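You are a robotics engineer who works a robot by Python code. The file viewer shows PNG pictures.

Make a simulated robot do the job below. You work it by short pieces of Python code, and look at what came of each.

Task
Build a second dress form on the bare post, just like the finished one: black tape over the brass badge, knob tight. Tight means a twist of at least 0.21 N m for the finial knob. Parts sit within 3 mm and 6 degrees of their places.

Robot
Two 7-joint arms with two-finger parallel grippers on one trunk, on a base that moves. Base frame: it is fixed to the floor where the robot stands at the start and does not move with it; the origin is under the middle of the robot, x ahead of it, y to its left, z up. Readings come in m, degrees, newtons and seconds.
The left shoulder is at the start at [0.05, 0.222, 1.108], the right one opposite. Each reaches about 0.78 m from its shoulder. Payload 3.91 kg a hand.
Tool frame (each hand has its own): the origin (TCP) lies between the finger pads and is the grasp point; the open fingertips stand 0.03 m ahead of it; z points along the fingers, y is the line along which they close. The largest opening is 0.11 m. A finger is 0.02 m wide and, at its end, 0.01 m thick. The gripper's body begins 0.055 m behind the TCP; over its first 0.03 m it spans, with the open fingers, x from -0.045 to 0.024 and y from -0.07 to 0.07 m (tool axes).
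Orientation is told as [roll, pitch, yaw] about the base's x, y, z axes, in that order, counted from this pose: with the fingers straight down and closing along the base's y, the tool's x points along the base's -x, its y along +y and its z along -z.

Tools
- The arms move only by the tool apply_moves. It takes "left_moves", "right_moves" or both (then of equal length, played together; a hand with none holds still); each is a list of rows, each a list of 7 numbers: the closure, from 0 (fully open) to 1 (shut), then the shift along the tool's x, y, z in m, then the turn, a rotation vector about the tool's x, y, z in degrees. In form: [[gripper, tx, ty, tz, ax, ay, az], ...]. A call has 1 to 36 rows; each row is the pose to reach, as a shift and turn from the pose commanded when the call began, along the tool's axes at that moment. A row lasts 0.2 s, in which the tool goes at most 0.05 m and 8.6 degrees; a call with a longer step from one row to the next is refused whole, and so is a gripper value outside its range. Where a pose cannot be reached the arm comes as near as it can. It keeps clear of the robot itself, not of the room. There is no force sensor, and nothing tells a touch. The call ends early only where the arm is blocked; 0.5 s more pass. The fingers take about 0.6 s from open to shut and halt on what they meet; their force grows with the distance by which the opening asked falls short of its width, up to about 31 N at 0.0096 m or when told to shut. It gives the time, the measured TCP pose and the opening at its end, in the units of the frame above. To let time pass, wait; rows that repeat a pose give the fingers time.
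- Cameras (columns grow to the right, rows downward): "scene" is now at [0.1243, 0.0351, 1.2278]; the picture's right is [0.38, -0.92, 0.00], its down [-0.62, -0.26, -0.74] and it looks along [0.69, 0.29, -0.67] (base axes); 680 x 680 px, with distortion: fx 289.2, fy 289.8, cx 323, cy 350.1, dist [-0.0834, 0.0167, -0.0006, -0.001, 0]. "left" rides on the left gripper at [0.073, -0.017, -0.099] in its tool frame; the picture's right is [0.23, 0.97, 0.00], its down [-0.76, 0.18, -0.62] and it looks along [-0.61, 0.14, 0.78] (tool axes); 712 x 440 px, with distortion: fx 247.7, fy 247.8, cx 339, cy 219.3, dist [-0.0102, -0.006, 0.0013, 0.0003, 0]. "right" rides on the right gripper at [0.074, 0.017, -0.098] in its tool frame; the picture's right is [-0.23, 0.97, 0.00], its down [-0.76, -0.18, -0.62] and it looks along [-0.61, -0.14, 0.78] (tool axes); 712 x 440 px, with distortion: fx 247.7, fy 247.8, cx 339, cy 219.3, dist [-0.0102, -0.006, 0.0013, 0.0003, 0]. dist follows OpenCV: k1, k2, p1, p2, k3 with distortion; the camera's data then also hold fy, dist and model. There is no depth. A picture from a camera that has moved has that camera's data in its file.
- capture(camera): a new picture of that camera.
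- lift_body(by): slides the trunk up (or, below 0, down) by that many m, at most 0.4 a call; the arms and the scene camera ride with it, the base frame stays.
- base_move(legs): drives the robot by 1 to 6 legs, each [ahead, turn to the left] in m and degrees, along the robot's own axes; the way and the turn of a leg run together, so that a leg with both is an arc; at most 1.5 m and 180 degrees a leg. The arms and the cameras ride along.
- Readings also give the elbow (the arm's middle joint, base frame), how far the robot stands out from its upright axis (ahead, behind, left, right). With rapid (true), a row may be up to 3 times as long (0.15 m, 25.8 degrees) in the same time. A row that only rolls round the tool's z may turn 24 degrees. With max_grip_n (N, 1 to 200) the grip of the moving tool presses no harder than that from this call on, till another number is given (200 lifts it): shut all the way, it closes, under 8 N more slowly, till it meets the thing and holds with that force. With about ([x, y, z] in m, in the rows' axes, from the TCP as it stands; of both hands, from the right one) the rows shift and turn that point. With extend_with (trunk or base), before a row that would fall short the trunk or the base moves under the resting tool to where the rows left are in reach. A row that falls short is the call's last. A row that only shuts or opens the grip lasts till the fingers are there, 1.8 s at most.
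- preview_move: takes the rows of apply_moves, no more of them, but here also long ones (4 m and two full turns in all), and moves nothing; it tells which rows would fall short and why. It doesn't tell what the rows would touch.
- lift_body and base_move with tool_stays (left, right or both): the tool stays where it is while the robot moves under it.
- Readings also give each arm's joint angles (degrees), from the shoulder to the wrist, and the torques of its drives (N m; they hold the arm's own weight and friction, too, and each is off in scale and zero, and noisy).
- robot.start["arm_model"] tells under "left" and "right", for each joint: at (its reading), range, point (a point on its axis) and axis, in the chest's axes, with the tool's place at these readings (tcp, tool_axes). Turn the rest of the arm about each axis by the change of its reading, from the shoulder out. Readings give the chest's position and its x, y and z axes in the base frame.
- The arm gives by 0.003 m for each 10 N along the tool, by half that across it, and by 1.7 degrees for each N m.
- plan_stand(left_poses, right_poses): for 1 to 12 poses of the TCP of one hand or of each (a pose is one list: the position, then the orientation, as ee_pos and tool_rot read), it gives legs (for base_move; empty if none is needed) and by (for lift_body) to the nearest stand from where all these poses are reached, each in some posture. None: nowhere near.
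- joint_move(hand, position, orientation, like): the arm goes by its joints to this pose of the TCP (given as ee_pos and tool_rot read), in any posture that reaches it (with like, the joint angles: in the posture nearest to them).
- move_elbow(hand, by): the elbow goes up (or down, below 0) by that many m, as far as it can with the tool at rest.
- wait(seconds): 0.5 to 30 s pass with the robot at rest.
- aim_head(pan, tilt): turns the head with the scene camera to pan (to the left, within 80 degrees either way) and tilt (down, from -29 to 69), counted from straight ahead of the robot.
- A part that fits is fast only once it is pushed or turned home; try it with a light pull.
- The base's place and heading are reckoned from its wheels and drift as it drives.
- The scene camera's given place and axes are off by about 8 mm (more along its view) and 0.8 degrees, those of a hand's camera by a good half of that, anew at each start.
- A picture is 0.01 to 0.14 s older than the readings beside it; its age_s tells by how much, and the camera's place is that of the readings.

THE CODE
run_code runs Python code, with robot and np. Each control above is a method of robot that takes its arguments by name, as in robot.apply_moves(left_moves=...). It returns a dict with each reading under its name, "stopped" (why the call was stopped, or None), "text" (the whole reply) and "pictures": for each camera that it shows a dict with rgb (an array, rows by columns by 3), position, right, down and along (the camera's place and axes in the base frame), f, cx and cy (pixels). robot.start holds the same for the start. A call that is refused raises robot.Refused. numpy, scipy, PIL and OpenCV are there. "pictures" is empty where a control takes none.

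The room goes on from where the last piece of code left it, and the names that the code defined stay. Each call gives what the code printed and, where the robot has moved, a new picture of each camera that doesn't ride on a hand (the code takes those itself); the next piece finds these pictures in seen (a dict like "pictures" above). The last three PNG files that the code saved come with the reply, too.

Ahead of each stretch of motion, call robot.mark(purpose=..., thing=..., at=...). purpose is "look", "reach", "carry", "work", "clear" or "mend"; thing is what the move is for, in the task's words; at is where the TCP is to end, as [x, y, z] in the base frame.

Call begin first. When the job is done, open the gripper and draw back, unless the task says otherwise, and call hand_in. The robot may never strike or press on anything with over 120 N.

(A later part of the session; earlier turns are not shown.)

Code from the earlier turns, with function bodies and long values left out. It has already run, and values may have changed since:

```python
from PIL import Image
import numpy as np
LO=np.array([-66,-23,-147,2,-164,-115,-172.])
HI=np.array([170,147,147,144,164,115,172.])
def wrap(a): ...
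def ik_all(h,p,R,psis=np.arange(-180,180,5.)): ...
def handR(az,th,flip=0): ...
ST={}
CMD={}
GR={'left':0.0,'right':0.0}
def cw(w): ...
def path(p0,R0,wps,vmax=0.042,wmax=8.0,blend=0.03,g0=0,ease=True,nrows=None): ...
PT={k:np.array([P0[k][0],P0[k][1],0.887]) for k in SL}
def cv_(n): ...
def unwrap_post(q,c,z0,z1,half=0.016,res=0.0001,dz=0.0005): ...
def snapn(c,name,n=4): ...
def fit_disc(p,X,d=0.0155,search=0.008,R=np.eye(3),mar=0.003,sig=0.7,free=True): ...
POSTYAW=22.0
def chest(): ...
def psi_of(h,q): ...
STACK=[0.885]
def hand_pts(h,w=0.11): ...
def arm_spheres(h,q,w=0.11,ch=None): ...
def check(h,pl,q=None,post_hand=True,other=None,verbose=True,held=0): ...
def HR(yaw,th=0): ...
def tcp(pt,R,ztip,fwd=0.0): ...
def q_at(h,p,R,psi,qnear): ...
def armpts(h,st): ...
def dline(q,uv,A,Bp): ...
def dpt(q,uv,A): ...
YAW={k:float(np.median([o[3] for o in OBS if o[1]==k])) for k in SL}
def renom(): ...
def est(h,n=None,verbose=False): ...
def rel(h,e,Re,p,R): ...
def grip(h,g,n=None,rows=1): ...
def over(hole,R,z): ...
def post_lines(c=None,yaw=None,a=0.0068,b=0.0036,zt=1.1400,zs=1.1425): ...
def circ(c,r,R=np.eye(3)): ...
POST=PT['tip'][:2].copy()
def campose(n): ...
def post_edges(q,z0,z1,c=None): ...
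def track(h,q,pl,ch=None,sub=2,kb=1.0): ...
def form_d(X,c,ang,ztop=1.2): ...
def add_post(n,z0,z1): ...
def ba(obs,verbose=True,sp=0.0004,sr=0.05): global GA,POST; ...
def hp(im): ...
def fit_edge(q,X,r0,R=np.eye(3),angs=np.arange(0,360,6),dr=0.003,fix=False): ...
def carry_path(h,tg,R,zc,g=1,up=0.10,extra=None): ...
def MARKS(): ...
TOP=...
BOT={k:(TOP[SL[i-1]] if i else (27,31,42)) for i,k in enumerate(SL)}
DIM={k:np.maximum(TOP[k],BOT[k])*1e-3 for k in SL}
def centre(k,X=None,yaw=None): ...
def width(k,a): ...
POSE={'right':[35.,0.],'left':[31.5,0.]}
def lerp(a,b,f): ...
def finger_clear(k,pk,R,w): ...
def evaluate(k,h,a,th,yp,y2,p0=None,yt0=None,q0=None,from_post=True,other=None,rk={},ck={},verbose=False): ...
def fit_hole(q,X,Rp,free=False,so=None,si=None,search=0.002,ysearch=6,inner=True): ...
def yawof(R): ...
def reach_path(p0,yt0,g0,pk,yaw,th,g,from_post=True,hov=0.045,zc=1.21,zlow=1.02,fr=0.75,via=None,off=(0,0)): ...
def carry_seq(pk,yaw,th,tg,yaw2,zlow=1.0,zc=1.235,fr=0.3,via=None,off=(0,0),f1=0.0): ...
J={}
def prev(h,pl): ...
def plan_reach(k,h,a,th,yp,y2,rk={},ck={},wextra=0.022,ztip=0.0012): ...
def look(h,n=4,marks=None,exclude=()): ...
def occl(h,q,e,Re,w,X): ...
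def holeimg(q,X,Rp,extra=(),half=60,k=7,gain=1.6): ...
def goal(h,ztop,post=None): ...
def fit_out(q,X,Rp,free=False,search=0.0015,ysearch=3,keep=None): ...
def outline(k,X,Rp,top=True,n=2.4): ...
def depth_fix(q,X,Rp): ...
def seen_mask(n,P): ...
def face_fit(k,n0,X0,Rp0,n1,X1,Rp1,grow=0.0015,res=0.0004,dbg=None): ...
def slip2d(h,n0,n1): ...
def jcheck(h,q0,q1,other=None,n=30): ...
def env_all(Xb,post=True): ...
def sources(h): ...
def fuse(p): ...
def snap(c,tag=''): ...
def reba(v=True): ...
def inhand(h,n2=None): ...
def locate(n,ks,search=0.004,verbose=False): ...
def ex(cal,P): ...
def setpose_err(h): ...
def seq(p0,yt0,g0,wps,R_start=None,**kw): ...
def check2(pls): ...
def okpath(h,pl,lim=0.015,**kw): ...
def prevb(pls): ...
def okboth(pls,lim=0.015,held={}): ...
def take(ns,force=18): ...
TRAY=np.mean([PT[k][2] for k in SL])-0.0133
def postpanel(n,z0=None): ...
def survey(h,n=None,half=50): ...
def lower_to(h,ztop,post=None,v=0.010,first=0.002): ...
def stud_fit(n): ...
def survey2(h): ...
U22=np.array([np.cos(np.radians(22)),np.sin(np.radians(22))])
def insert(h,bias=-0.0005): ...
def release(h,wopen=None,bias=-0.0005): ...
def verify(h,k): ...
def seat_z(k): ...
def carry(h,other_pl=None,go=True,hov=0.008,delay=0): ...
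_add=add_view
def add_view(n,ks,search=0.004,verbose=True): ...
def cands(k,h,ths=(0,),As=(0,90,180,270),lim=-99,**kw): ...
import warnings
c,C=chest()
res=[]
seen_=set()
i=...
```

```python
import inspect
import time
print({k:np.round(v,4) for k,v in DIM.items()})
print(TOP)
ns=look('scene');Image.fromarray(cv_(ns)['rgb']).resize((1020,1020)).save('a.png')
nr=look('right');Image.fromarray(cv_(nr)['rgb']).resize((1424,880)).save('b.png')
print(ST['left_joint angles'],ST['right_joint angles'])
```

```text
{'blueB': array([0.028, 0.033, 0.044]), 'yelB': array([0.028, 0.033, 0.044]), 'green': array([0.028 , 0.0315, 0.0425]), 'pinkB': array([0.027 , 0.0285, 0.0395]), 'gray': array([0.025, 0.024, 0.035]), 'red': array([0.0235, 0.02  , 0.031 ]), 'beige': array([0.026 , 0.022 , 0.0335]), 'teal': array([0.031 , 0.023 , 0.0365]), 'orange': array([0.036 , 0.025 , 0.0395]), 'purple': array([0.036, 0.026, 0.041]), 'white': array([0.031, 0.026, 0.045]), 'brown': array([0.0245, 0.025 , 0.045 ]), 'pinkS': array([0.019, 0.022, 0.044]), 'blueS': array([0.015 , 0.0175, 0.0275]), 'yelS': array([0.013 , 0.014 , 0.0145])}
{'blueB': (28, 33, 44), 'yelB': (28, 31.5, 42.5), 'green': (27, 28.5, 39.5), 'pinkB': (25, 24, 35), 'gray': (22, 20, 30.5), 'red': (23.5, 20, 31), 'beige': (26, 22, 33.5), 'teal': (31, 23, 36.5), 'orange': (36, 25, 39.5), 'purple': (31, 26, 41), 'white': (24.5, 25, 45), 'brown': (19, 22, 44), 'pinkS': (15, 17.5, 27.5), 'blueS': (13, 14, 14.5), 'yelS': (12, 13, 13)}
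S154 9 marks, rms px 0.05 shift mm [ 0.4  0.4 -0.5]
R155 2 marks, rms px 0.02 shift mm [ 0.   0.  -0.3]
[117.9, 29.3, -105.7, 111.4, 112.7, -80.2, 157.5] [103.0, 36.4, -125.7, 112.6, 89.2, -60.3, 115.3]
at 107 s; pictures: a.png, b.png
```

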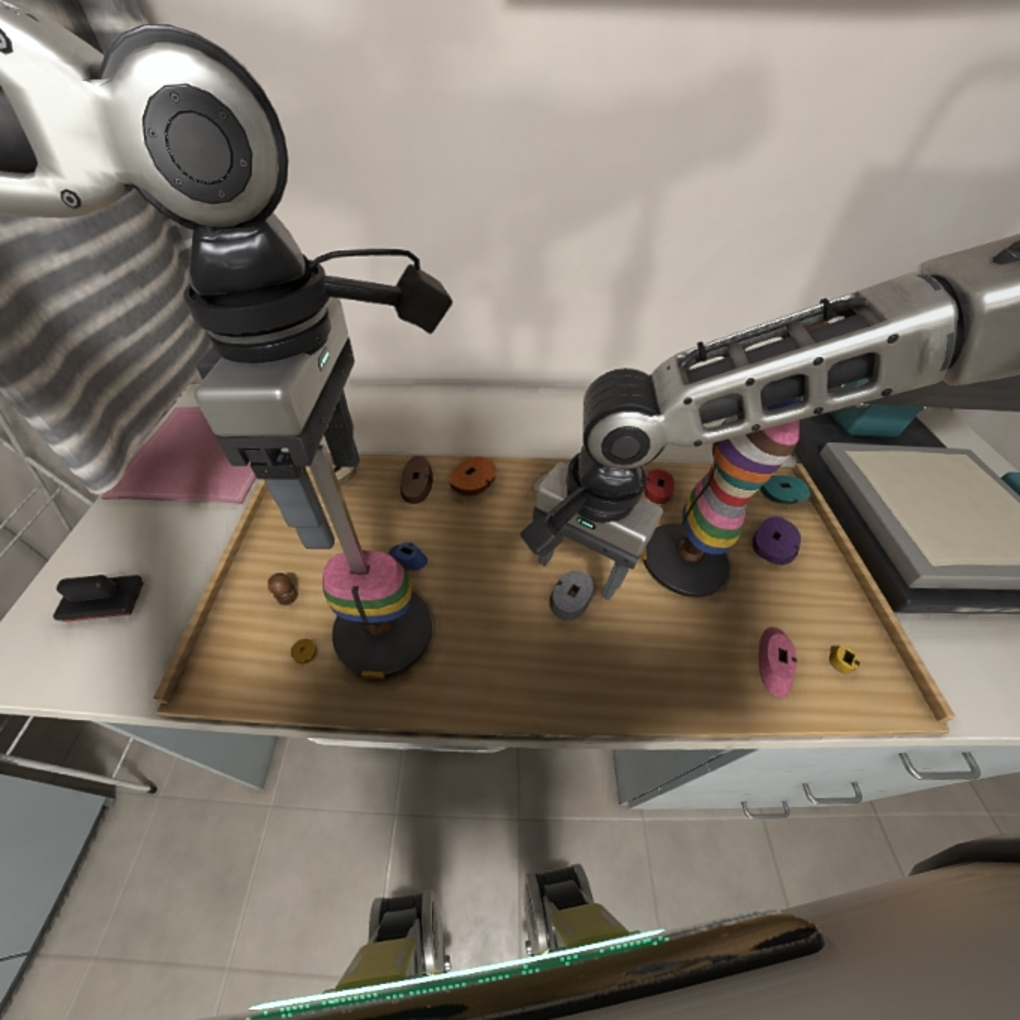

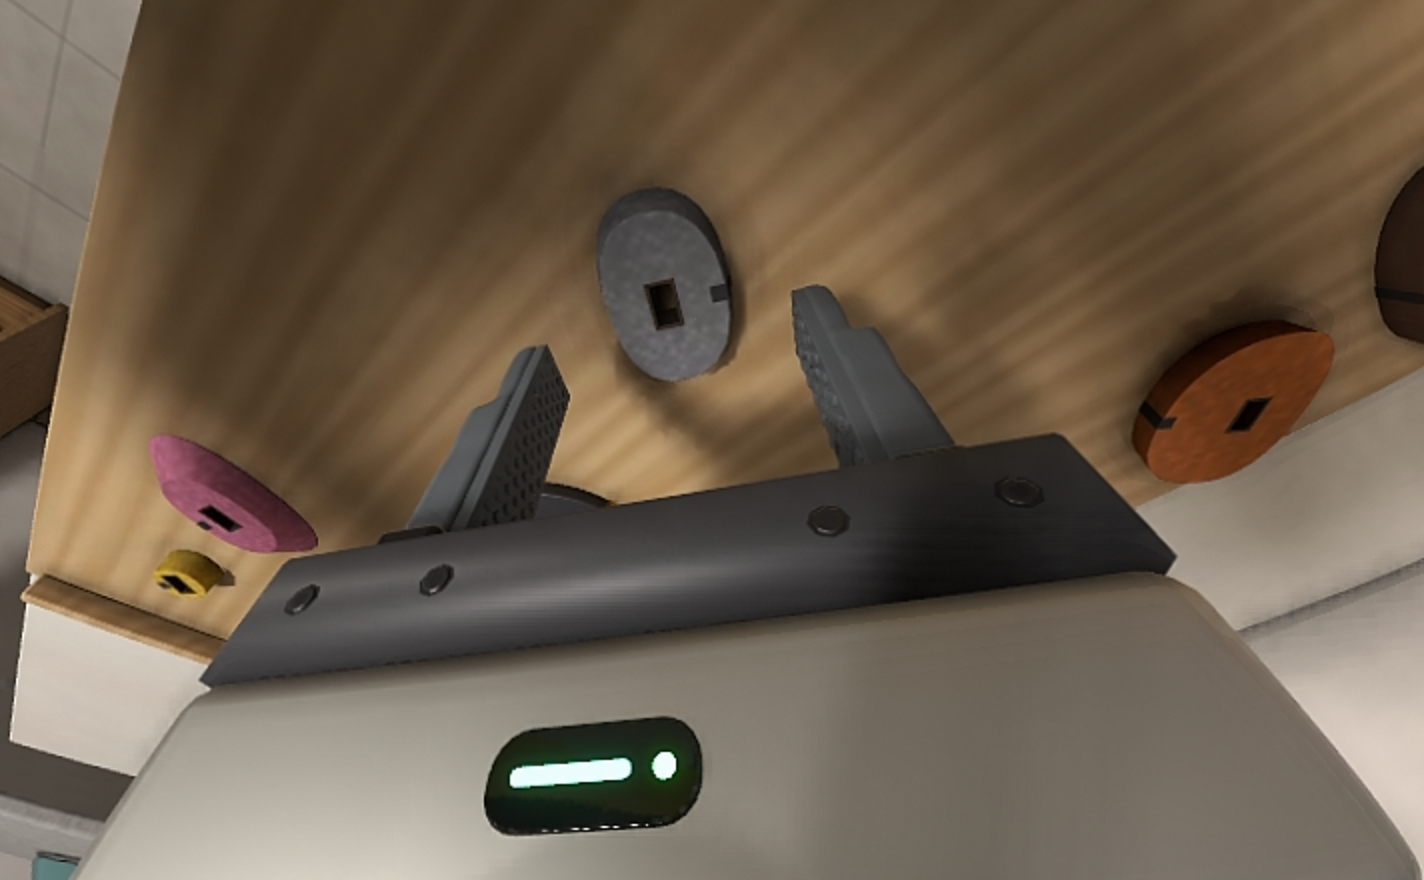

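```python
robot.mark(purpose="reach",thing='grey slice',at=J['right']['pk'].tolist())
print(take({'right':nr}))
```

```text
gray [0.  0.1 0. ] dyaw 0.1 fit 0.17
right 4 rows; end q [  94.   37. -123.  110.   82.  -60.  116.] psi 68 jm [69. 60. 23. 31. 76. 54. 56.] {'form/hand': (56, 3), 'form/arm': (37, 3)}
right t 107.8 p [0.6194 0.1595 0.9024] rpy [0.1, -0.1, -10.7] w 0.0709 err mm [ 0.8 -0.7 -1.7] deg [ 0.17 -0.23  0.11] 
   q [94.0, 36.5, -124.4, 109.7, 81.4, -58.9, 116.9] tq [11.82, 1.07, 4.93, -0.27, 0.08, 0.02, -0.23] elb [0.6662, -0.0804, 1.2474] chest [0.2111, 0.0916, 1.2381] stop None
R156 1 marks, rms px 0.01 shift mm [-1.3  0.5 -0.2]
gray before grip: centre in tool [-1.   2.5 18.3] tip over tray 1.6 fit 0.19
right t 109.2 p [0.6197 0.1597 0.9026] rpy [0.1, -0.2, -10.7] w 0.0457 err mm [ 1.1 -0.5 -1.5] deg [ 0.15 -0.33  0.11] 
   q [94.0, 36.5, -124.4, 109.7, 81.4, -58.9, 116.8] tq [11.47, 0.79, 4.92, 0.02, 0.0, -0.01, -0.18] elb [0.6662, -0.0804, 1.2474] chest [0.2111, 0.0916, 1.2381] stop None
R157 no marks
hole fit 0.17 face fit [-0.04 -0.3  -0.48 -0.41 -0.39  0.19] 0.96
in hand: hole [-0.0008 -0.0007  0.0188] moved [ 0.3 -2.7  0.5] turned [-0.4 -0.4  0.2] width 0.0457 expected 0.049
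True
at 109 s; pictures: scene, c.png
```

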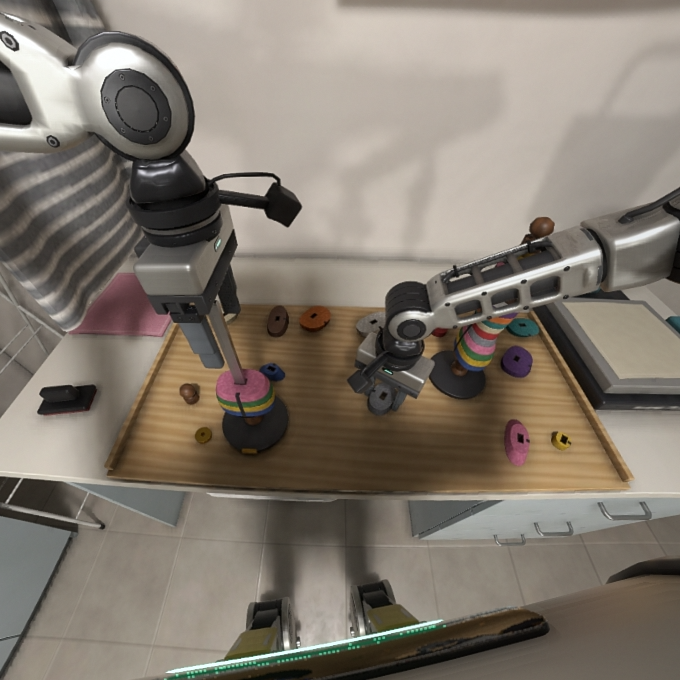

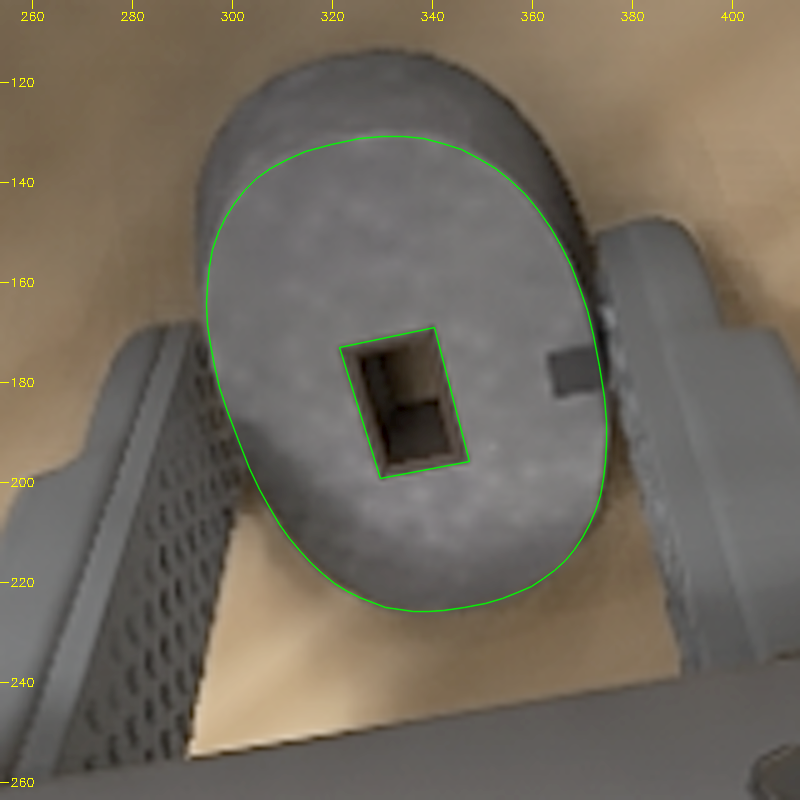

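```python
for (a,th,yp,y2) in [(0,-13,-110.6,22),(0,-16,-110.6,22),(180,13,69.4,-158),(180,18,69.4,-158)]:
    print('---',a,th)
    pl=plan_reach('beige','left',a,th,yp,y2,rk=dict(fr=0.7,zc=1.15),ck=dict(fr=0.4));pl=pl+pl[-1:]
    r=check('left',pl)
    if r is None: continue
    print(carry('right',{'left':pl},go=False,delay=5))
    # right at bottom of insertion
    tg,R=goal('right',1.1035);c0=CMD['right'][0]
    tg2,_=goal('right',1.19)
    plr=carry_seq(c0,J['right']['yp'],0,tg2,112,fr=0.35);plr+=path(tg2,R,[(tg,R,1)],g0=1)
    check('right',plr,other=r[0])
```

```text
--- 0 -13
left 35 rows; end q [  86.    4. -114.   31.   97.  -68. -113.] psi 67 jm [38. 27. 33. 29. 37. 17. 17.] {'shirt/hand': (51, 32), 'shirt/arm': (49, 16), 'post/hand': (28, 5)}
right 30 rows; end q [117.   0. -91.  82. 116. -93.   2.] psi 71 jm [51. 23. 24. 28. 46. 18. 55.] {'form/hand': (56, 0), 'form/arm': (36, 0), 'post/hand': (46, 21), 'other': (-56, 29)}
left 35 rows; end q [  86.    4. -114.   31.   97.  -68. -113.] psi 67 jm [38. 27. 33. 29. 37. 17. 17.] {'shirt/hand': (51, 32), 'shirt/arm': (49, 16), 'post/hand': (28, 5)}
between arms mm 28
preview: left hand would fall short: row 27, 28, 29, 30, 31, 32, 33, 34, 35 (row 27: the arm would meet the other arm; short by 0.003 m and 78.0 degrees; another posture of the arm reaches the last pose; with extend_with the robot looks for a place from which the rows are in reach)
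NOT RUN
False
right 27 rows; end q [109.   1. -97.  89. 109. -84.   6.] psi 72 jm [51. 23. 25. 28. 46. 18. 56.] {'form/hand': (56, 0), 'form/arm': (39, 0), 'post/hand': (48, 16), 'other': (34, 26)}
--- 0 -16
left 35 rows; end q [  87.    5. -117.   37.   95.  -66. -107.] psi 65 jm [38. 28. 30. 33. 37. 16. 17.] {'shirt/hand': (57, 32), 'shirt/arm': (50, 15), 'post/hand': (28, 5)}
right 30 rows; end q [117.   0. -91.  82. 116. -93.   2.] psi 71 jm [51. 23. 24. 28. 46. 18. 55.] {'form/hand': (56, 0), 'form/arm': (36, 0), 'post/hand': (46, 21), 'other': (-56, 29)}
left 35 rows; end q [  87.    5. -117.   37.   95.  -66. -107.] psi 65 jm [38. 28. 30. 33. 37. 16. 17.] {'shirt/hand': (57, 32), 'shirt/arm': (50, 15), 'post/hand': (28, 5)}
between arms mm 21
NOT RUN
False
right 27 rows; end q [109.   1. -97.  89. 109. -84.   6.] psi 72 jm [51. 23. 25. 28. 46. 18. 56.] {'form/hand': (56, 0), 'form/arm': (39, 0), 'post/hand': (48, 16), 'other': (33, 26)}
--- 180 13
left 16 rows; end q [  87.    3. -119.   31.  101.  -67.   67.] psi 63 jm [38. 26. 28. 29. 38. 28. 16.] {'shirt/hand': (55, 12), 'shirt/arm': (46, 9), 'post/hand': (21, 4)}
right 30 rows; end q [117.   0. -91.  82. 116. -93.   2.] psi 71 jm [51. 23. 24. 28. 46. 18. 55.] {'form/hand': (56, 0), 'form/arm': (36, 0), 'post/hand': (46, 21), 'other': (-56, 29)}
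left 16 rows; end q [  87.    3. -119.   31.  101.  -67.   67.] psi 63 jm [38. 26. 28. 29. 38. 28. 16.] {'shirt/hand': (55, 12), 'shirt/arm': (46, 9), 'post/hand': (21, 4)}
between arms mm 44
preview: every row is in reach
NOT RUN
False
right 27 rows; end q [109.   1. -97.  89. 109. -84.   6.] psi 72 jm [51. 23. 25. 28. 46. 18. 56.] {'form/hand': (56, 0), 'form/arm': (39, 0), 'post/hand': (48, 16), 'other': (33, 26)}
--- 180 18
left 16 rows; end q [  89.    6. -121.   40.   95.  -64.   76.] psi 61 jm [38. 29. 26. 33. 38. 29. 16.] {'shirt/hand': (61, 12), 'shirt/arm': (49, 10), 'post/hand': (21, 4)}
right 30 rows; end q [117.   0. -91.  82. 116. -93.   2.] psi 71 jm [51. 23. 24. 28. 46. 18. 55.] {'form/hand': (56, 0), 'form/arm': (36, 0), 'post/hand': (46, 21), 'other': (-56, 29)}
left 16 rows; end q [  89.    6. -121.   40.   95.  -64.   76.] psi 61 jm [38. 29. 26. 33. 38. 29. 16.] {'shirt/hand': (61, 12), 'shirt/arm': (49, 10), 'post/hand': (21, 4)}
between arms mm 50
preview: every row is in reach
NOT RUN
False
right 27 rows; end q [109.   1. -97.  89. 109. -84.   6.] psi 72 jm [51. 23. 25. 28. 46. 18. 56.] {'form/hand': (56, 0), 'form/arm': (39, 0), 'post/hand': (48, 16), 'other': (30, 26)}
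at 109 s; pictures: scene
```

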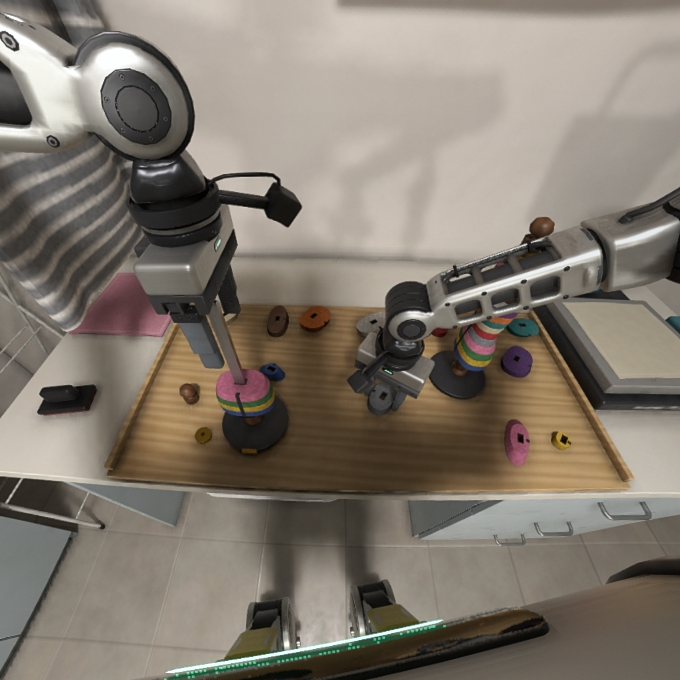

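```python
def outl_xy(k,which=None):
    o=outline(k,np.zeros(3),np.eye(3));return o
o=outl_xy('red');print(type(o),np.shape(o))
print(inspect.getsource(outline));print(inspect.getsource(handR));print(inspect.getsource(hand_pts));print(BOT)
pl=plan_reach('beige','left',180,13,69.4,-158,rk=dict(fr=0.7,zc=1.15),ck=dict(fr=0.4));pl=pl+pl[-1:]
qLb=check('left',pl)[0]
tg,R=goal('right',1.1035);c0=CMD['right'][0];tg2,_=goal('right',1.19)
plr=[(c0,CMD['right'][1],1)]*5+carry_seq(c0,J['right']['yp'],0,tg2,112,fr=0.35);plr+=path(tg2,R,[(tg,R,1)],g0=1)
qRp=check('right',plr,other=qLb)[0]
plr2=plr+[(tg,R,cw(0.07))]*2
prevb({'left':pl,'right':plr2})
```

```text
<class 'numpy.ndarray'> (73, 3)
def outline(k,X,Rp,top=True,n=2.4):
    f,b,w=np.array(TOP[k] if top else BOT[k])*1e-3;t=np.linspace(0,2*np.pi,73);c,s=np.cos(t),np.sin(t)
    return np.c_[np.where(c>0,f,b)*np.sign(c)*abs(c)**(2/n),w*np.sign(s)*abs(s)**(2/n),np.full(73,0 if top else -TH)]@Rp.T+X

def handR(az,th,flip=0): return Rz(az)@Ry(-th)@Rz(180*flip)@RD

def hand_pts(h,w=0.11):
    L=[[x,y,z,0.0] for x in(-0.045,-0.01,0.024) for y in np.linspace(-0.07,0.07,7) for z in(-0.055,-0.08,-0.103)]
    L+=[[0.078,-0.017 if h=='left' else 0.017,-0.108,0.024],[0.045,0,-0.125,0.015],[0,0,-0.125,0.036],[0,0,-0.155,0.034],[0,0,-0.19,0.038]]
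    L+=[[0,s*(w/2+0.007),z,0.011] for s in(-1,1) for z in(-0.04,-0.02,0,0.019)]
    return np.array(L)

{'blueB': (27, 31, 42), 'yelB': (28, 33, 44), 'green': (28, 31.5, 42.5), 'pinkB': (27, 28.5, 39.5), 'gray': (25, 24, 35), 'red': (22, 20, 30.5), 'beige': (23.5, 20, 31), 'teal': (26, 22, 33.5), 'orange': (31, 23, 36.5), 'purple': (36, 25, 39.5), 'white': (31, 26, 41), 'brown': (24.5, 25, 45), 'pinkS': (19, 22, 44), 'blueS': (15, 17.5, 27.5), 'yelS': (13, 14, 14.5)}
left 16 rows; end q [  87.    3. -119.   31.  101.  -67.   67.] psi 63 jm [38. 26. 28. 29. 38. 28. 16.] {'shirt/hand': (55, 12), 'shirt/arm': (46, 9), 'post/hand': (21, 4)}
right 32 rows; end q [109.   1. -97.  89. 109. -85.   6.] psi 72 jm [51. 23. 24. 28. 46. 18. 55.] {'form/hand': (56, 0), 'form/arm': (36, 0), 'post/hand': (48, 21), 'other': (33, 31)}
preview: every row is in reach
at 109 s; pictures: scene
```

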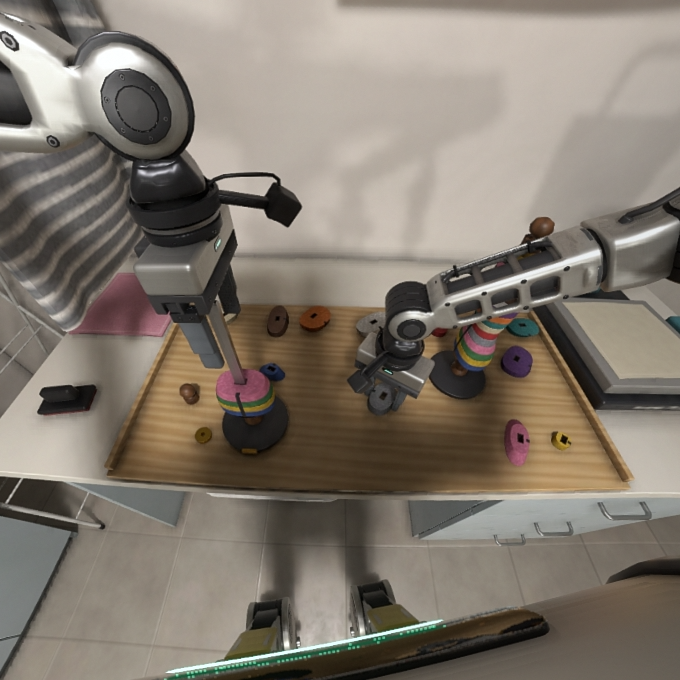

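```python
def width(k,a):
    d=np.array([np.cos(np.radians(270+a)),np.sin(np.radians(270+a)),0]);s=np.r_[outline(k,np.zeros(3),np.eye(3))@d,outline(k,np.zeros(3),np.eye(3),top=False)@d];return float(s.max()-s.min())
print([(a,round(width('red',a),4)) for a in(0,20,32,45,60,90)],width('gray',90))
def wp_path(p0,yt0,g0,wps,**kw): return seq(p0,yt0,g0,[(np.array(p,float),y,t,g) for p,y,t,g in wps],**kw)
STACK_keep=STACK[0]
p0=tg.copy()
def red_path(yp,th,v1,v2,f1=0.5,f2=0.95,hov=0.05,hx=0.5):
    a=wrap(yp-YAW['red']-180);R=HR(yp,th);w=width('red',a)+0.02;pk=tcp(centre('red'),R,TRAY+0.0012);g=cw(w)
    hv=pk+hov*(np.array([0,0,1.])*(1-hx)-R[:,2]*hx)
    pl=wp_path(p0,(112,0),cw(0.07),[((*p0[:2],1.225),112,0,cw(0.07)),(v1,lerp(112,yp,f1),th*f1,g),(v2,lerp(112,yp,f2),th*f2,g),(hv,yp,th,g)],blend=0.04)
    return pl,pl+path(hv,R,[(pk,R,g)],g0=g,vmax=0.02),pk,a
for yp,th in[(-55,-27),(-45,-27),(-65,-27),(-55,-35)]:
  for v1,v2 in [((0.62,0.27,1.21),(0.77,0.19,1.05)),((0.66,0.25,1.24),(0.80,0.16,1.1))]:
    pl,plf,pk,a=red_path(yp,th,v1,v2);print(yp,th,v1,end=' ');check('right',plf,q=qRp,other=qLb)
```

```text
[(0, 0.062), (20, 0.0615), (32, 0.0597), (45, 0.0565), (60, 0.0516), (90, 0.0435)] 0.049
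-55 -27 (0.62, 0.27, 1.21) right 33 rows; end q [  78.   37. -111.   34.  137.  -73.   71.] psi 65 jm [47. 24. 24. 32. 26. 19. 78.] {'form/hand': (20, 25), 'form/arm': (18, 24), 'other': (33, 0), 'post/hand': (29, 6)}
-55 -27 (0.66, 0.25, 1.24) right 33 rows; end q [  78.   37. -111.   34.  137.  -73.   71.] psi 65 jm [43. 24. 25. 32. 25. 15. 81.] {'form/hand': (20, 32), 'form/arm': (31, 32), 'other': (33, 0), 'post/hand': (37, 4)}
-45 -27 (0.62, 0.27, 1.21) right 32 rows; end q [  75.   28. -110.   16.  137.  -84.   57.] psi 65 jm [48. 24. 25. 14. 26. 18. 88.] {'form/hand': (23, 24), 'form/arm': (0, 31), 'other': (33, 0), 'post/hand': (30, 6)}
-45 -27 (0.66, 0.25, 1.24) right 32 rows; end q [  75.   28. -110.   16.  136.  -84.   57.] psi 65 jm [43. 24. 26. 14. 25. 15. 91.] {'form/hand': (24, 24), 'form/arm': (1, 31), 'other': (33, 0), 'post/hand': (37, 4)}
-65 -27 (0.62, 0.27, 1.21) right 34 rows; end q [  81.   43. -113.   45.  137.  -64.   83.] psi 64 jm [48. 24. 23. 43. 26. 19. 67.] {'form/hand': (6, 25), 'form/arm': (15, 25), 'other': (33, 0), 'post/hand': (29, 6)}
-65 -27 (0.66, 0.25, 1.24) right 34 rows; end q [  81.   43. -113.   45.  137.  -64.   83.] psi 64 jm [43. 24. 24. 43. 26. 16. 71.] {'form/hand': (15, 26), 'form/arm': (41, 33), 'other': (33, 0), 'post/hand': (37, 4)}
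-55 -35 (0.62, 0.27, 1.21) right IK lost at row 33 of 33 [ 72.  31. -99.  14. 137. -86.  62.]
-55 -35 (0.66, 0.25, 1.24) right IK lost at row 33 of 33 [ 72.  31. -99.  14. 137. -86.  62.]
at 109 s; pictures: none, as the robot has not moved
```

```python
pl=plan_reach('beige','left',180,13,69.4,-158,rk=dict(fr=0.7,zc=1.15),ck=dict(fr=0.4));pl=pl+pl[-1:]
ok=carry('right',{'left':pl},delay=4);print(ok)
if ok:
    POSE['left']=[69.4,13];survey('right')
```

```text
right 29 rows; end q [117.   0. -91.  82. 117. -93.   2.] psi 71 jm [51. 23. 24. 28. 46. 18. 55.] {'form/hand': (56, 0), 'form/arm': (36, 0), 'post/hand': (46, 20), 'other': (-56, 28)}
left 16 rows; end q [  87.    3. -119.   31.  101.  -67.   67.] psi 63 jm [38. 26. 28. 29. 38. 28. 16.] {'shirt/hand': (55, 12), 'shirt/arm': (46, 9), 'post/hand': (21, 4)}
between arms mm 44
preview: every row is in reach
right t 115.5 p [0.4876 0.3522 1.2072] rpy [-0.4, 0.2, 111.5] w 0.0454 err mm [0.7 0.2 0.9] deg [ 0.11 -0.07 -0.23] 
   q [114.9, 0.4, -88.0, 82.2, 113.9, -95.4, 3.4] tq [12.13, 2.9, 5.47, -2.88, 0.05, -0.12, -0.22] elb [0.5923, 0.0853, 1.3623] chest [0.2097, 0.091, 1.235] stop None
left t 115.5 p [0.6797 0.5511 0.948 ] rpy [0.1, -12.9, 69.5] w 0.0895 err mm [ 0.3 -1.5 -0.5] deg [-0.06  0.13  0.12] 
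   q [84.9, 3.8, -110.7, 30.4, 93.6, -69.7, 67.2] tq [15.6, 0.17, 3.56, -0.8, -0.11, 0.15, 0.04] elb [0.3909, 0.463, 1.2063] chest [0.2097, 0.091, 1.235] stop None
True
R158 4 marks, rms px 0.04 shift mm [ 0.6 -0.4 -0.3]
slip px [0 0] 0.58
hole [0.4887 0.3524 1.1873] post-hole mm [-1.37  0.41] yaw err -0.3 tilt [-0.2 -0.2]
S159 10 marks, rms px 0.11 shift mm [ 0.3  0.1 -0.5]
post edges [np.float64(-0.0001), array([0.9937, 0.1123]), np.float64(0.011), np.float64(0.0106)]
at 115 s; pictures: scene, a.png
```

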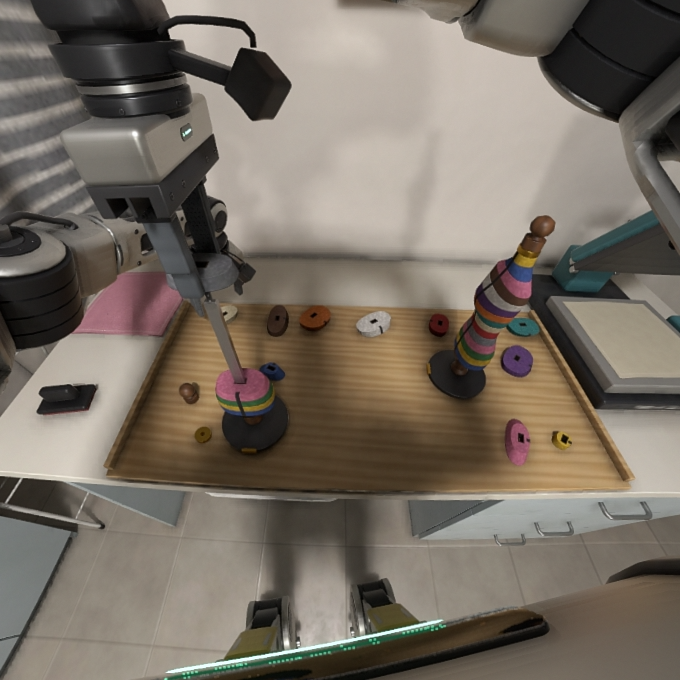

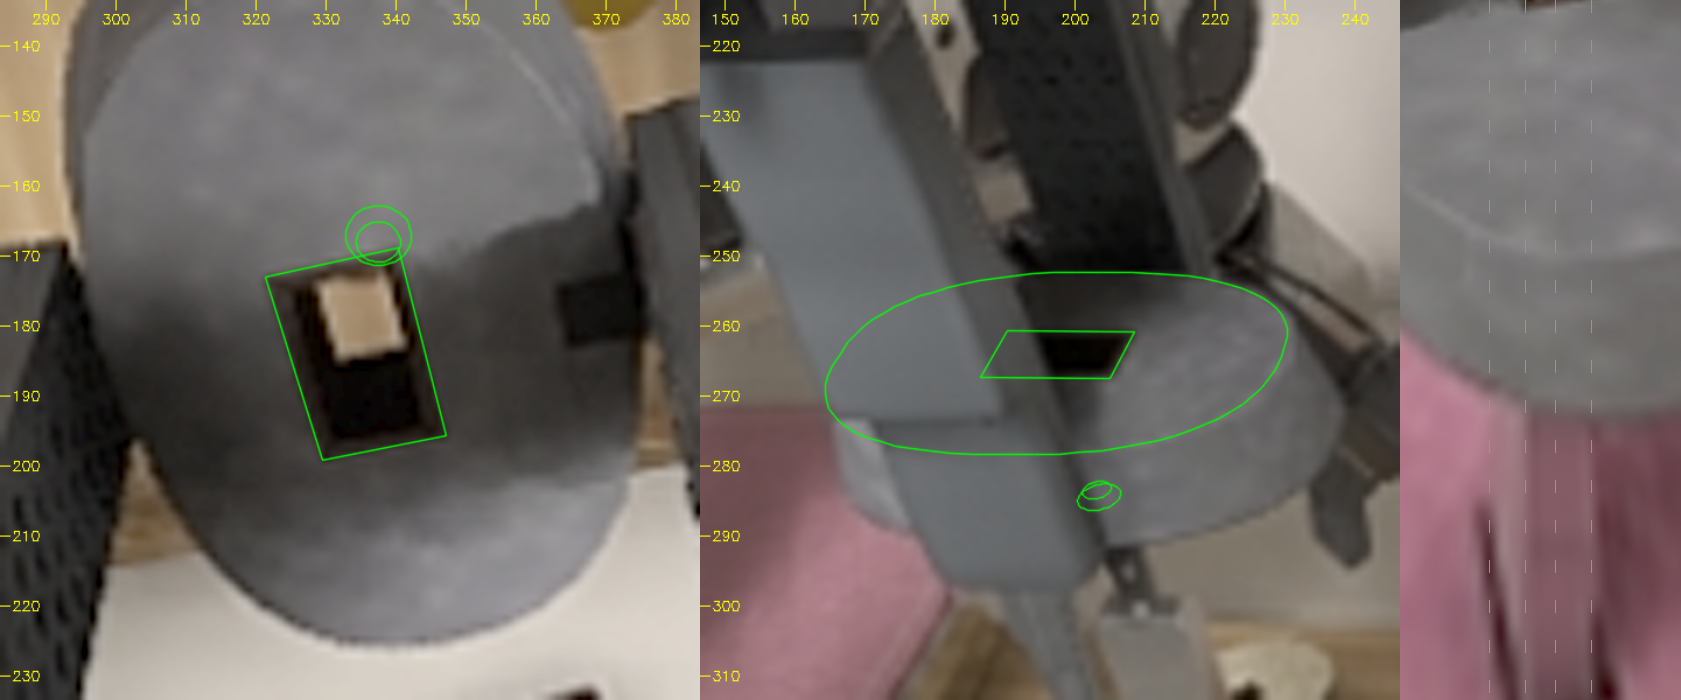

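```python
lower_to('right',1.1605,POST-0.001*U22);survey2('right')
```

```text
correction mm [ -2.2   0.1 -26.8] deg [-0.2  0.2  0.3]
right t 116.8 p [0.4859 0.3515 1.1791] rpy [-0.1, 0.2, 111.9] w 0.0454 err mm [ 1.2 -0.6 -0.3] deg [ 0.16  0.05 -0.16] 
   q [112.0, 0.7, -89.4, 84.8, 111.8, -92.9, 4.3] tq [11.58, 3.15, 5.46, -2.33, -0.01, -0.06, -0.18] elb [0.5971, 0.0852, 1.3479] chest [0.2097, 0.091, 1.2352] stop None
R160 4 marks, rms px 0.04 shift mm [0.2 0.1 0.1]
slip px [0 0] 0.95 hole [0.486  0.3527 1.1604] stud-model mm [-0.4 -0.2] 1.26 stud-hole (along,across) [ 0.88 -0.41] yaw err 0.2 tilt [ 0.3 -0. ]
at 117 s; pictures: scene, a.png
```

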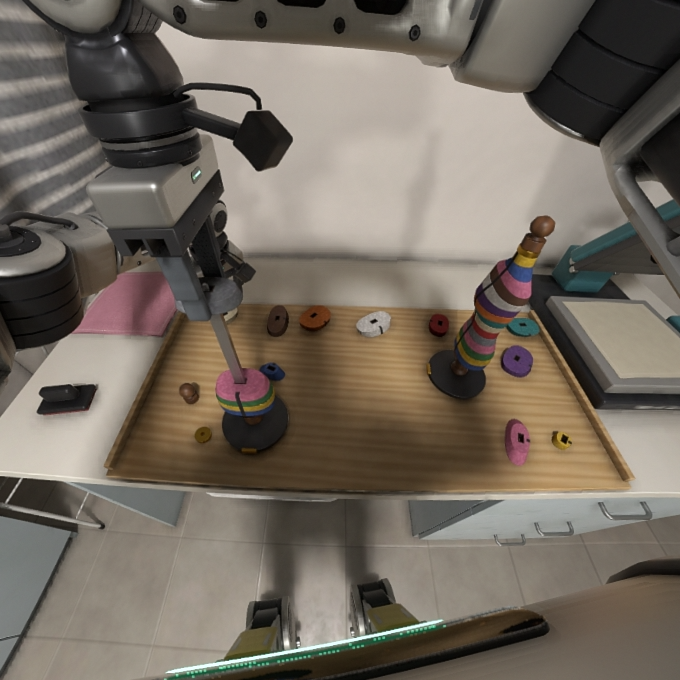

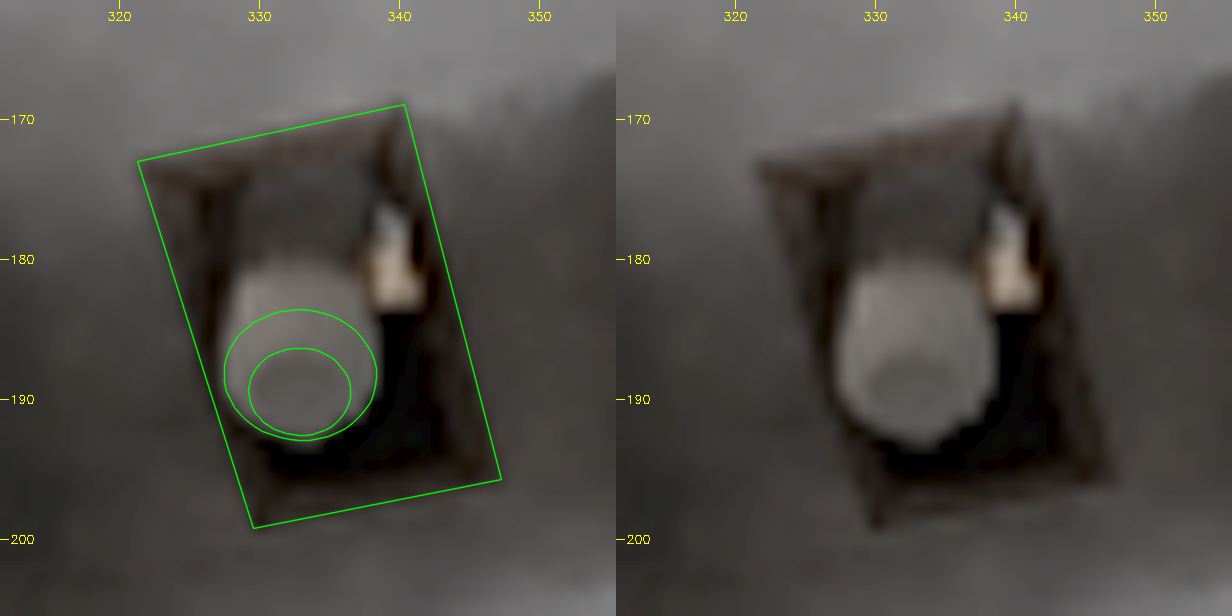

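```python
ok=insert('right',-0.0005);print(ok)
if ok: release('right')
```

```text
correction mm [ 0.4 -0.2 -0. ]
right t 118.1 p [0.4861 0.3514 1.1598] rpy [-0.7, 0.4, 111.9] w 0.0454 err mm [ 1.  -0.5  1.8] deg [ 0.24 -0.33  0.03] 
   q [110.3, 0.9, -90.8, 86.9, 109.6, -91.1, 5.6] tq [10.94, 2.44, 4.96, -1.66, 0.45, -0.45, -0.22] elb [0.5975, 0.0874, 1.3418] chest [0.2099, 0.0913, 1.2352] stop None
R161 4 marks, rms px 0.04 shift mm [0.2 0.4 0.3]
on post: top z 1.1407 slip px [0 0] corr 0.87
True
right t 119.2 p [0.485  0.3514 1.1219] rpy [-0.7, 0.6, 111.8] w 0.0454 err mm [ 0.4 -0.3  1.1] deg [ 0.06 -0.4  -0.07] 
   q [107.2, 0.8, -94.3, 89.1, 106.7, -87.1, 6.8] tq [11.05, 1.19, 5.54, -0.93, 0.59, -0.07, -0.25] elb [0.602, 0.0927, 1.3258] chest [0.2098, 0.0921, 1.2378] stop None
right t 120.0 p [0.4848 0.3502 1.1216] rpy [-0.8, 0.6, 111.9] w 0.0684 err mm [ 0.2 -1.5  0.8] deg [ 0.09 -0.5   0.03] 
   q [107.2, 0.8, -94.3, 89.4, 106.7, -87.0, 7.1] tq [12.39, 2.39, 5.71, -2.34, 0.01, -0.05, -0.22] elb [0.602, 0.0927, 1.3258] chest [0.2094, 0.0919, 1.2378] stop None
R162 4 marks, rms px 0.06 shift mm [-0.6 -0.1 -0.5]
S163 9 marks, rms px 0.07 shift mm [ 0.5  0.3 -0.7]
seat: off mm [0.5 0.6 1.7] tilt/yaw [ 0.7  2.3 -1.2] corr 0.66 top z 1.0107
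at 120 s; pictures: scene, b.png, a.png
```

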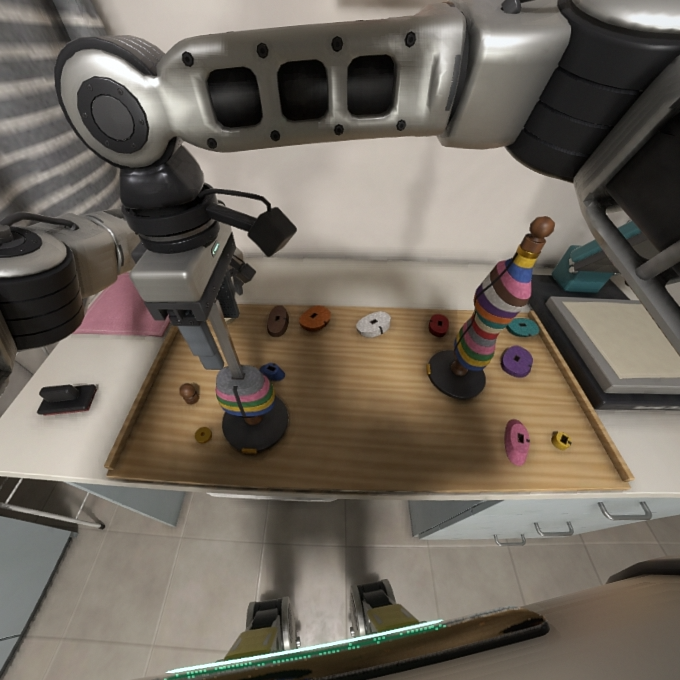

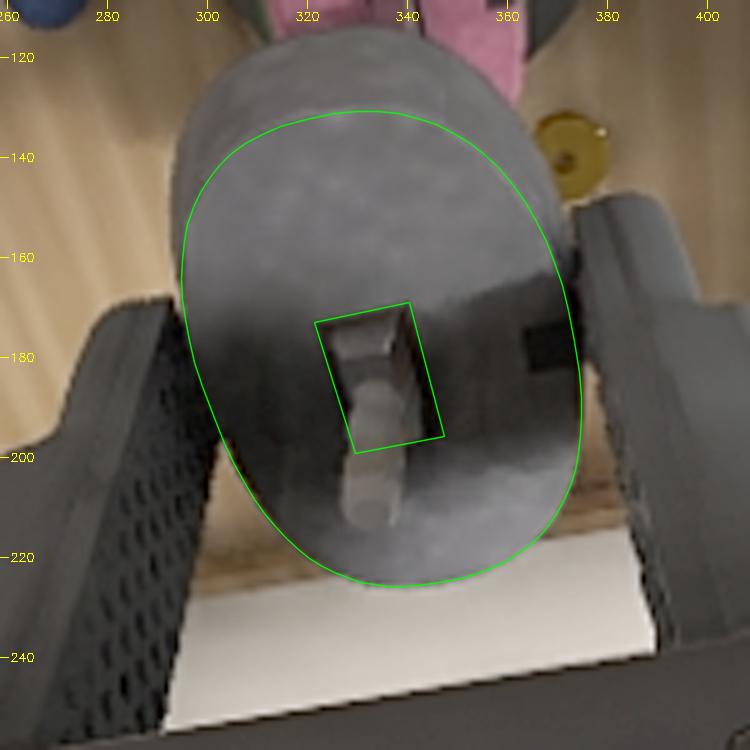

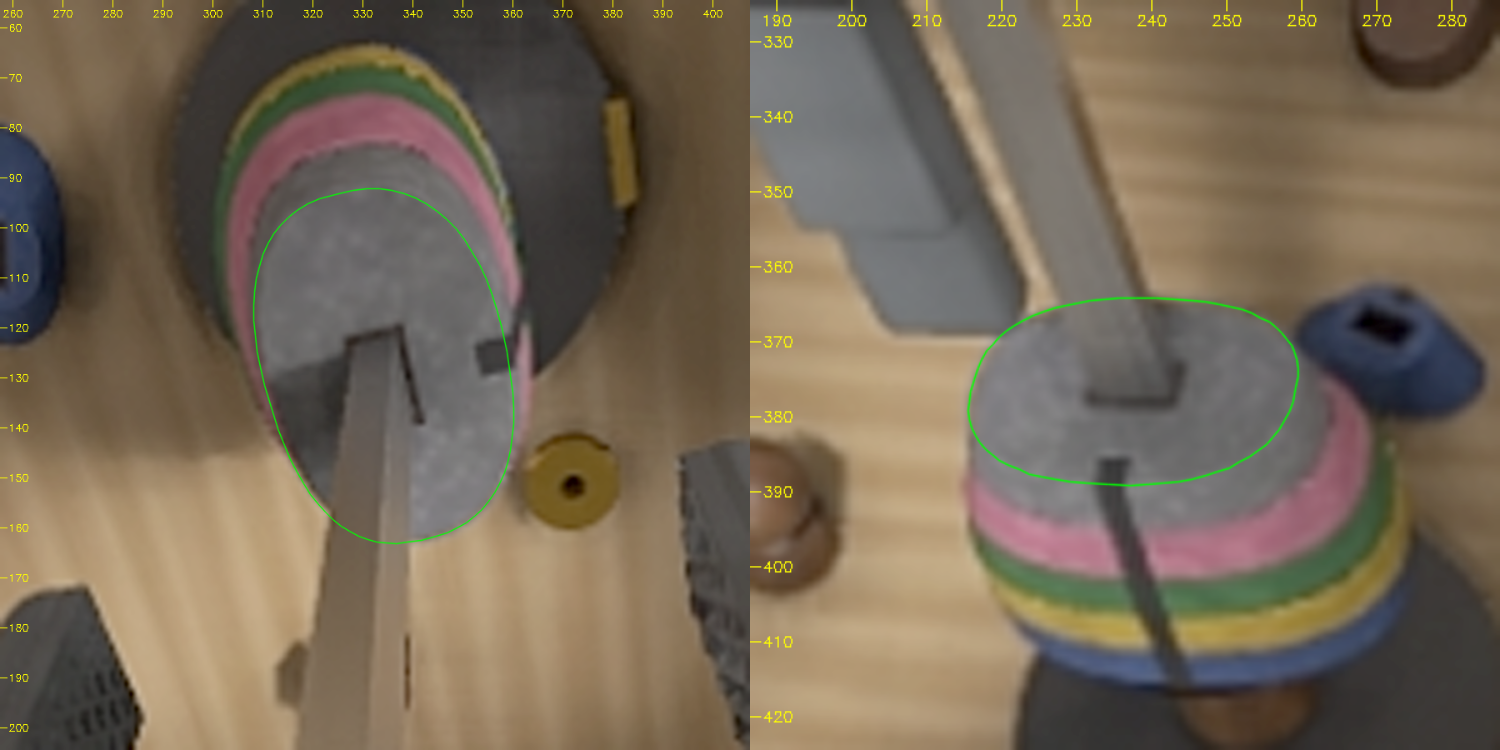

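```python
p0=CMD['right'][0].copy();print(POSE,GR)
qn=np.array([78,37,-111,34,137,-73,71.])
for yp in(-50,-55,-60,-65):
  for th in(-22,-27,-31):
    R=HR(yp,th);pk=tcp(centre('red'),R,TRAY+0.0012);out=[]
    for psi in(55,65,75,85):
        q,E=q_at('right',pk,R,psi,qn)
        if q is None: out.append(None);continue
        A,nh=arm_spheres('right',q,0.08);d=env_all(A[:,:3])['form']-A[:,3];out.append((round(d[:nh].min()*1e3),round(d[nh:].min()*1e3),round(q[3]),round(q[2])))
    print(yp,th,out,finger_clear('red',pk,R,0.08))
```

```text
{'right': [np.float64(111.72901975689194), 0], 'left': [69.4, 13]} {'left': np.float64(0.19090909090909092), 'right': 0.3727272727272727}
-50 -22 [(21, 19, 35, -124), (21, 21, 35, -112), (21, 21, 35, -101), (21, 19, 35, -89)] (24, 'fbase')
-50 -27 [(22, 15, 25, -122), (22, 18, 25, -111), (22, 19, 25, -99), (22, 18, 25, -88)] (24, 'fbase')
-50 -31 [None, None, None, None] (24, 'fbase')
-55 -22 [(20, 26, 40, -125), (20, 26, 40, -113), (20, 26, 40, -101), (20, 24, 40, -89)] (24, 'fbase')
-55 -27 [(20, 28, 33, -123), (20, 29, 33, -111), (20, 28, 33, -100), (20, 27, 33, -88)] (24, 'fbase')
-55 -31 [(20, 25, 25, -121), (20, 27, 25, -110), (20, 27, 25, -98), (20, 26, 25, -87)] (24, 'fbase')
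-60 -22 [(19, 31, 44, -125), (19, 31, 44, -113), (19, 30, 44, -101), (19, 28, 44, -88)] (25, 'fbase')
-60 -27 [(19, 36, 39, -124), (19, 36, 39, -112), (19, 35, 39, -100), (19, 34, 39, -87)] (25, 'fbase')
-60 -31 [(19, 37, 34, -122), (19, 38, 34, -111), (19, 38, 34, -99), (19, 37, 34, -87)] (25, 'fbase')
-65 -22 [(18, 32, 48, -126), (18, 32, 48, -114), (18, 31, 48, -101), (18, 30, 48, -88)] (25, 'fbase')
-65 -27 [(18, 40, 44, -125), (18, 40, 44, -113), (18, 40, 44, -100), (18, 39, 44, -87)] (25, 'fbase')
-65 -31 [(18, 44, 40, -123), (18, 45, 40, -111), (18, 45, 40, -99), (18, 44, 40, -86)] (25, 'fbase')
at 120 s; pictures: none, as the robot has not moved
```

```python
yp,th=-59,-25
R=HR(yp,th);pk=tcp(centre('red'),R,TRAY+0.0012);q,E=q_at('right',pk,R,68,qn);A,nh=arm_spheres('right',q,0.08);d=env_all(A[:,:3])['form']-A[:,3];hp=hand_pts('right',0.08)
for i in np.argsort(d)[:5]: print(i,nh,hp[i] if i<nh else 'arm',A[i].round(3),round(d[i]*1e3))
def red_path(yp,th,v1,v2,f1=0.5,f2=0.95,hov=0.05,hx=0.5,t1=None):
    a=wrap(yp-YAW['red']-180);R=HR(yp,th);w=width('red',a)+0.018;pk=tcp(centre('red'),R,TRAY+0.0012);g=cw(w)
    hv=pk+hov*(np.array([0,0,1.])*(1-hx)-R[:,2]*hx);y0=POSE['right'][0]
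    pl=wp_path(p0,POSE['right'],GR['right'],[((*p0[:2],1.225),y0,0,GR['right']),(v1,lerp(y0,yp,f1),th*(f1 if t1 is None else t1),g),(v2,lerp(y0,yp,f2),th*f2,g),(hv,yp,th,g)],blend=0.04)
    return pl,pl+path(hv,R,[(pk,R,g)],g0=g,vmax=0.02),pk,a,g
rng=np.random.default_rng(0);res=[]
t0=time.time()
for it in range(60):
    v1=(rng.uniform(.58,.70),rng.uniform(.22,.32),rng.uniform(1.17,1.24));v2=(rng.uniform(.78,.85),rng.uniform(.12,.2),rng.uniform(1.0,1.1));f1=rng.uniform(.4,.7);f2=rng.uniform(.85,1);hx=rng.uniform(0,1)
    pl,plf,pk,a,g=red_path(yp,th,v1,v2,f1,f2,hx=hx);r=check('right',plf,verbose=False)
    if r: res.append((round(min(r[1]['form/hand'][0]+0.008,r[1]['form/arm'][0],r[1]['post/hand'][0])*1e3,1),len(pl),np.round(v1,3),np.round(v2,3),round(f1,2),round(f2,2),round(hx,2),{k:(round(v[0]*1e3),v[1]) for k,v in r[1].items() if v[0]<0.05}))
    if time.time()-t0>100: break
res.sort(key=lambda x:-x[0]);print(len(res))
for x in res[:8]: print(x)
```

```text
71 76 [ 0.    -0.047  0.019  0.011] [0.815 0.067 0.886 0.011] 19
42 76 [ 0.024 -0.07  -0.055  0.   ] [0.8   0.047 0.963 0.   ] 24
70 76 [ 0.    -0.047  0.     0.011] [0.819 0.06  0.903 0.011] 26
81 76 arm [ 0.794 -0.036  1.124  0.036] 33
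43 76 [ 0.024 -0.07  -0.08   0.   ] [0.806 0.038 0.986 0.   ] 34
60
(np.float64(27.9), 29, array([0.64 , 0.273, 1.225]), array([0.809, 0.179, 1.071]), 0.68, 0.87, 0.73, {'form/hand': (20, 32), 'form/arm': (28, 25), 'other': (32, 0), 'post/hand': (31, 7)})
(np.float64(27.9), 28, array([0.658, 0.247, 1.219]), array([0.846, 0.13 , 1.086]), 0.42, 0.91, 0.43, {'form/hand': (20, 31), 'form/arm': (33, 31), 'other': (32, 0), 'post/hand': (34, 4)})
(np.float64(27.9), 28, array([0.697, 0.27 , 1.223]), array([0.844, 0.158, 1.086]), 0.61, 0.89, 0.77, {'form/hand': (20, 31), 'form/arm': (33, 31), 'other': (32, 0), 'post/hand': (31, 5)})
(np.float64(27.7), 28, array([0.647, 0.259, 1.214]), array([0.821, 0.147, 1.03 ]), 0.56, 0.94, 0.61, {'form/hand': (20, 31), 'form/arm': (28, 24), 'other': (32, 0), 'post/hand': (31, 6)})
(np.float64(27.6), 28, array([0.63 , 0.302, 1.214]), array([0.847, 0.15 , 1.055]), 0.58, 0.98, 0.15, {'form/hand': (20, 31), 'form/arm': (33, 31), 'other': (32, 0), 'post/hand': (28, 7)})
(np.float64(27.5), 29, array([0.636, 0.302, 1.218]), array([0.839, 0.181, 1.069]), 0.67, 0.97, 0.18, {'form/hand': (20, 32), 'form/arm': (30, 25), 'other': (32, 0), 'post/hand': (27, 7)})
(np.float64(26.7), 29, array([0.665, 0.304, 1.217]), array([0.806, 0.166, 1.056]), 0.68, 0.91, 0.16, {'form/hand': (20, 32), 'form/arm': (27, 25), 'other': (32, 0), 'post/hand': (28, 7)})
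(np.float64(26.5), 30, array([0.687, 0.243, 1.214]), array([0.786, 0.187, 1.079]), 0.47, 0.98, 0.06, {'form/hand': (19, 25), 'form/arm': (29, 26), 'other': (32, 0), 'post/hand': (33, 4)})
at 120 s; pictures: none, as the robot has not moved
```

```python
V1,V2=(0.665,0.25,1.22),(0.842,0.145,1.085)
pl,plf,pk,a,g=red_path(yp,th,V1,V2,0.5,0.92,hx=0.5);r=check('right',plf);prev('right',plf);y2=22+a;print(a,y2,g)
_carry_seq0=carry_seq
def carry_seq(pk,yaw,th,tg,yaw2,wps=None,**kw):
    if wps is None: return _carry_seq0(pk,yaw,th,tg,yaw2,**kw)
    w=[(pk+np.array(p) if rel_ else np.array(p),lerp(yaw,yaw2,f),th+dt,1) for rel_,p,f,dt in wps]+[(np.r_[tg[:2],kw.get('zc',1.235)],yaw2,th,1)]
    a=seq(pk,(yaw,th),1,w,blend=0.035);return a+path(a[-1][0],a[-1][1],[(tg,a[-1][1],1)],vmax=0.018,g0=1)
R=HR(yp,th);hole=R.T@(PT['red']-pk);R2=HR(y2,th);tg=np.r_[POST,1.188]-R2@hole
for wps in ([(1,(0,0.005,0.04),0,0),(0,(0.842,0.145,1.085),0.05,0),(0,(0.665,0.25,1.23),0.5,0)],[(1,(0,0.005,0.04),0,0),(0,(0.83,0.16,1.06),0.05,0),(0,(0.64,0.28,1.225),0.6,0)]):
    pl2=carry_seq(pk,yp,th,tg,y2,wps=wps);pl2=pl2+path(tg,R2,[(tg-[0,0,0.085],R2,1)],g0=1);pl2=[(p,R_,cw(0.06)) for p,R_,_ in pl2]
    check('right',pl2,r[0],held=0.031)
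allp=plf[::2]+[plf[-1]]+pl2[::2]+[pl2[-1]];print(len(allp));prev('right',allp)
```

```text
right 32 rows; end q [  81.   39. -115.   40.  137.  -68.   77.] psi 63 jm [47. 24. 24. 38. 26. 16. 90.] {'form/hand': (20, 31), 'form/arm': (33, 31), 'other': (32, 0), 'post/hand': (33, 5)}
preview: every row is in reach
28.377303316292455 50.377303316292455 0.2876203481070462
right 28 rows; end q [ 110.  -11. -109.   60.  137.  -98.   47.] psi 61 jm [51.  9. 32. 40. 23.  2. 80.] {'form/hand': (26, 0), 'form/arm': (38, 0), 'post/hand': (40, 17), 'form/held': (47, 0), 'other': (-24, 27)}
right 27 rows; end q [ 110.  -11. -109.   60.  136.  -99.   47.] psi 61 jm [51.  9. 32. 41. 23.  2. 78.] {'form/hand': (26, 0), 'form/arm': (30, 3), 'post/hand': (39, 16), 'form/held': (47, 0), 'other': (-24, 26)}
32
preview: every row is in reach
at 120 s; pictures: scene
```

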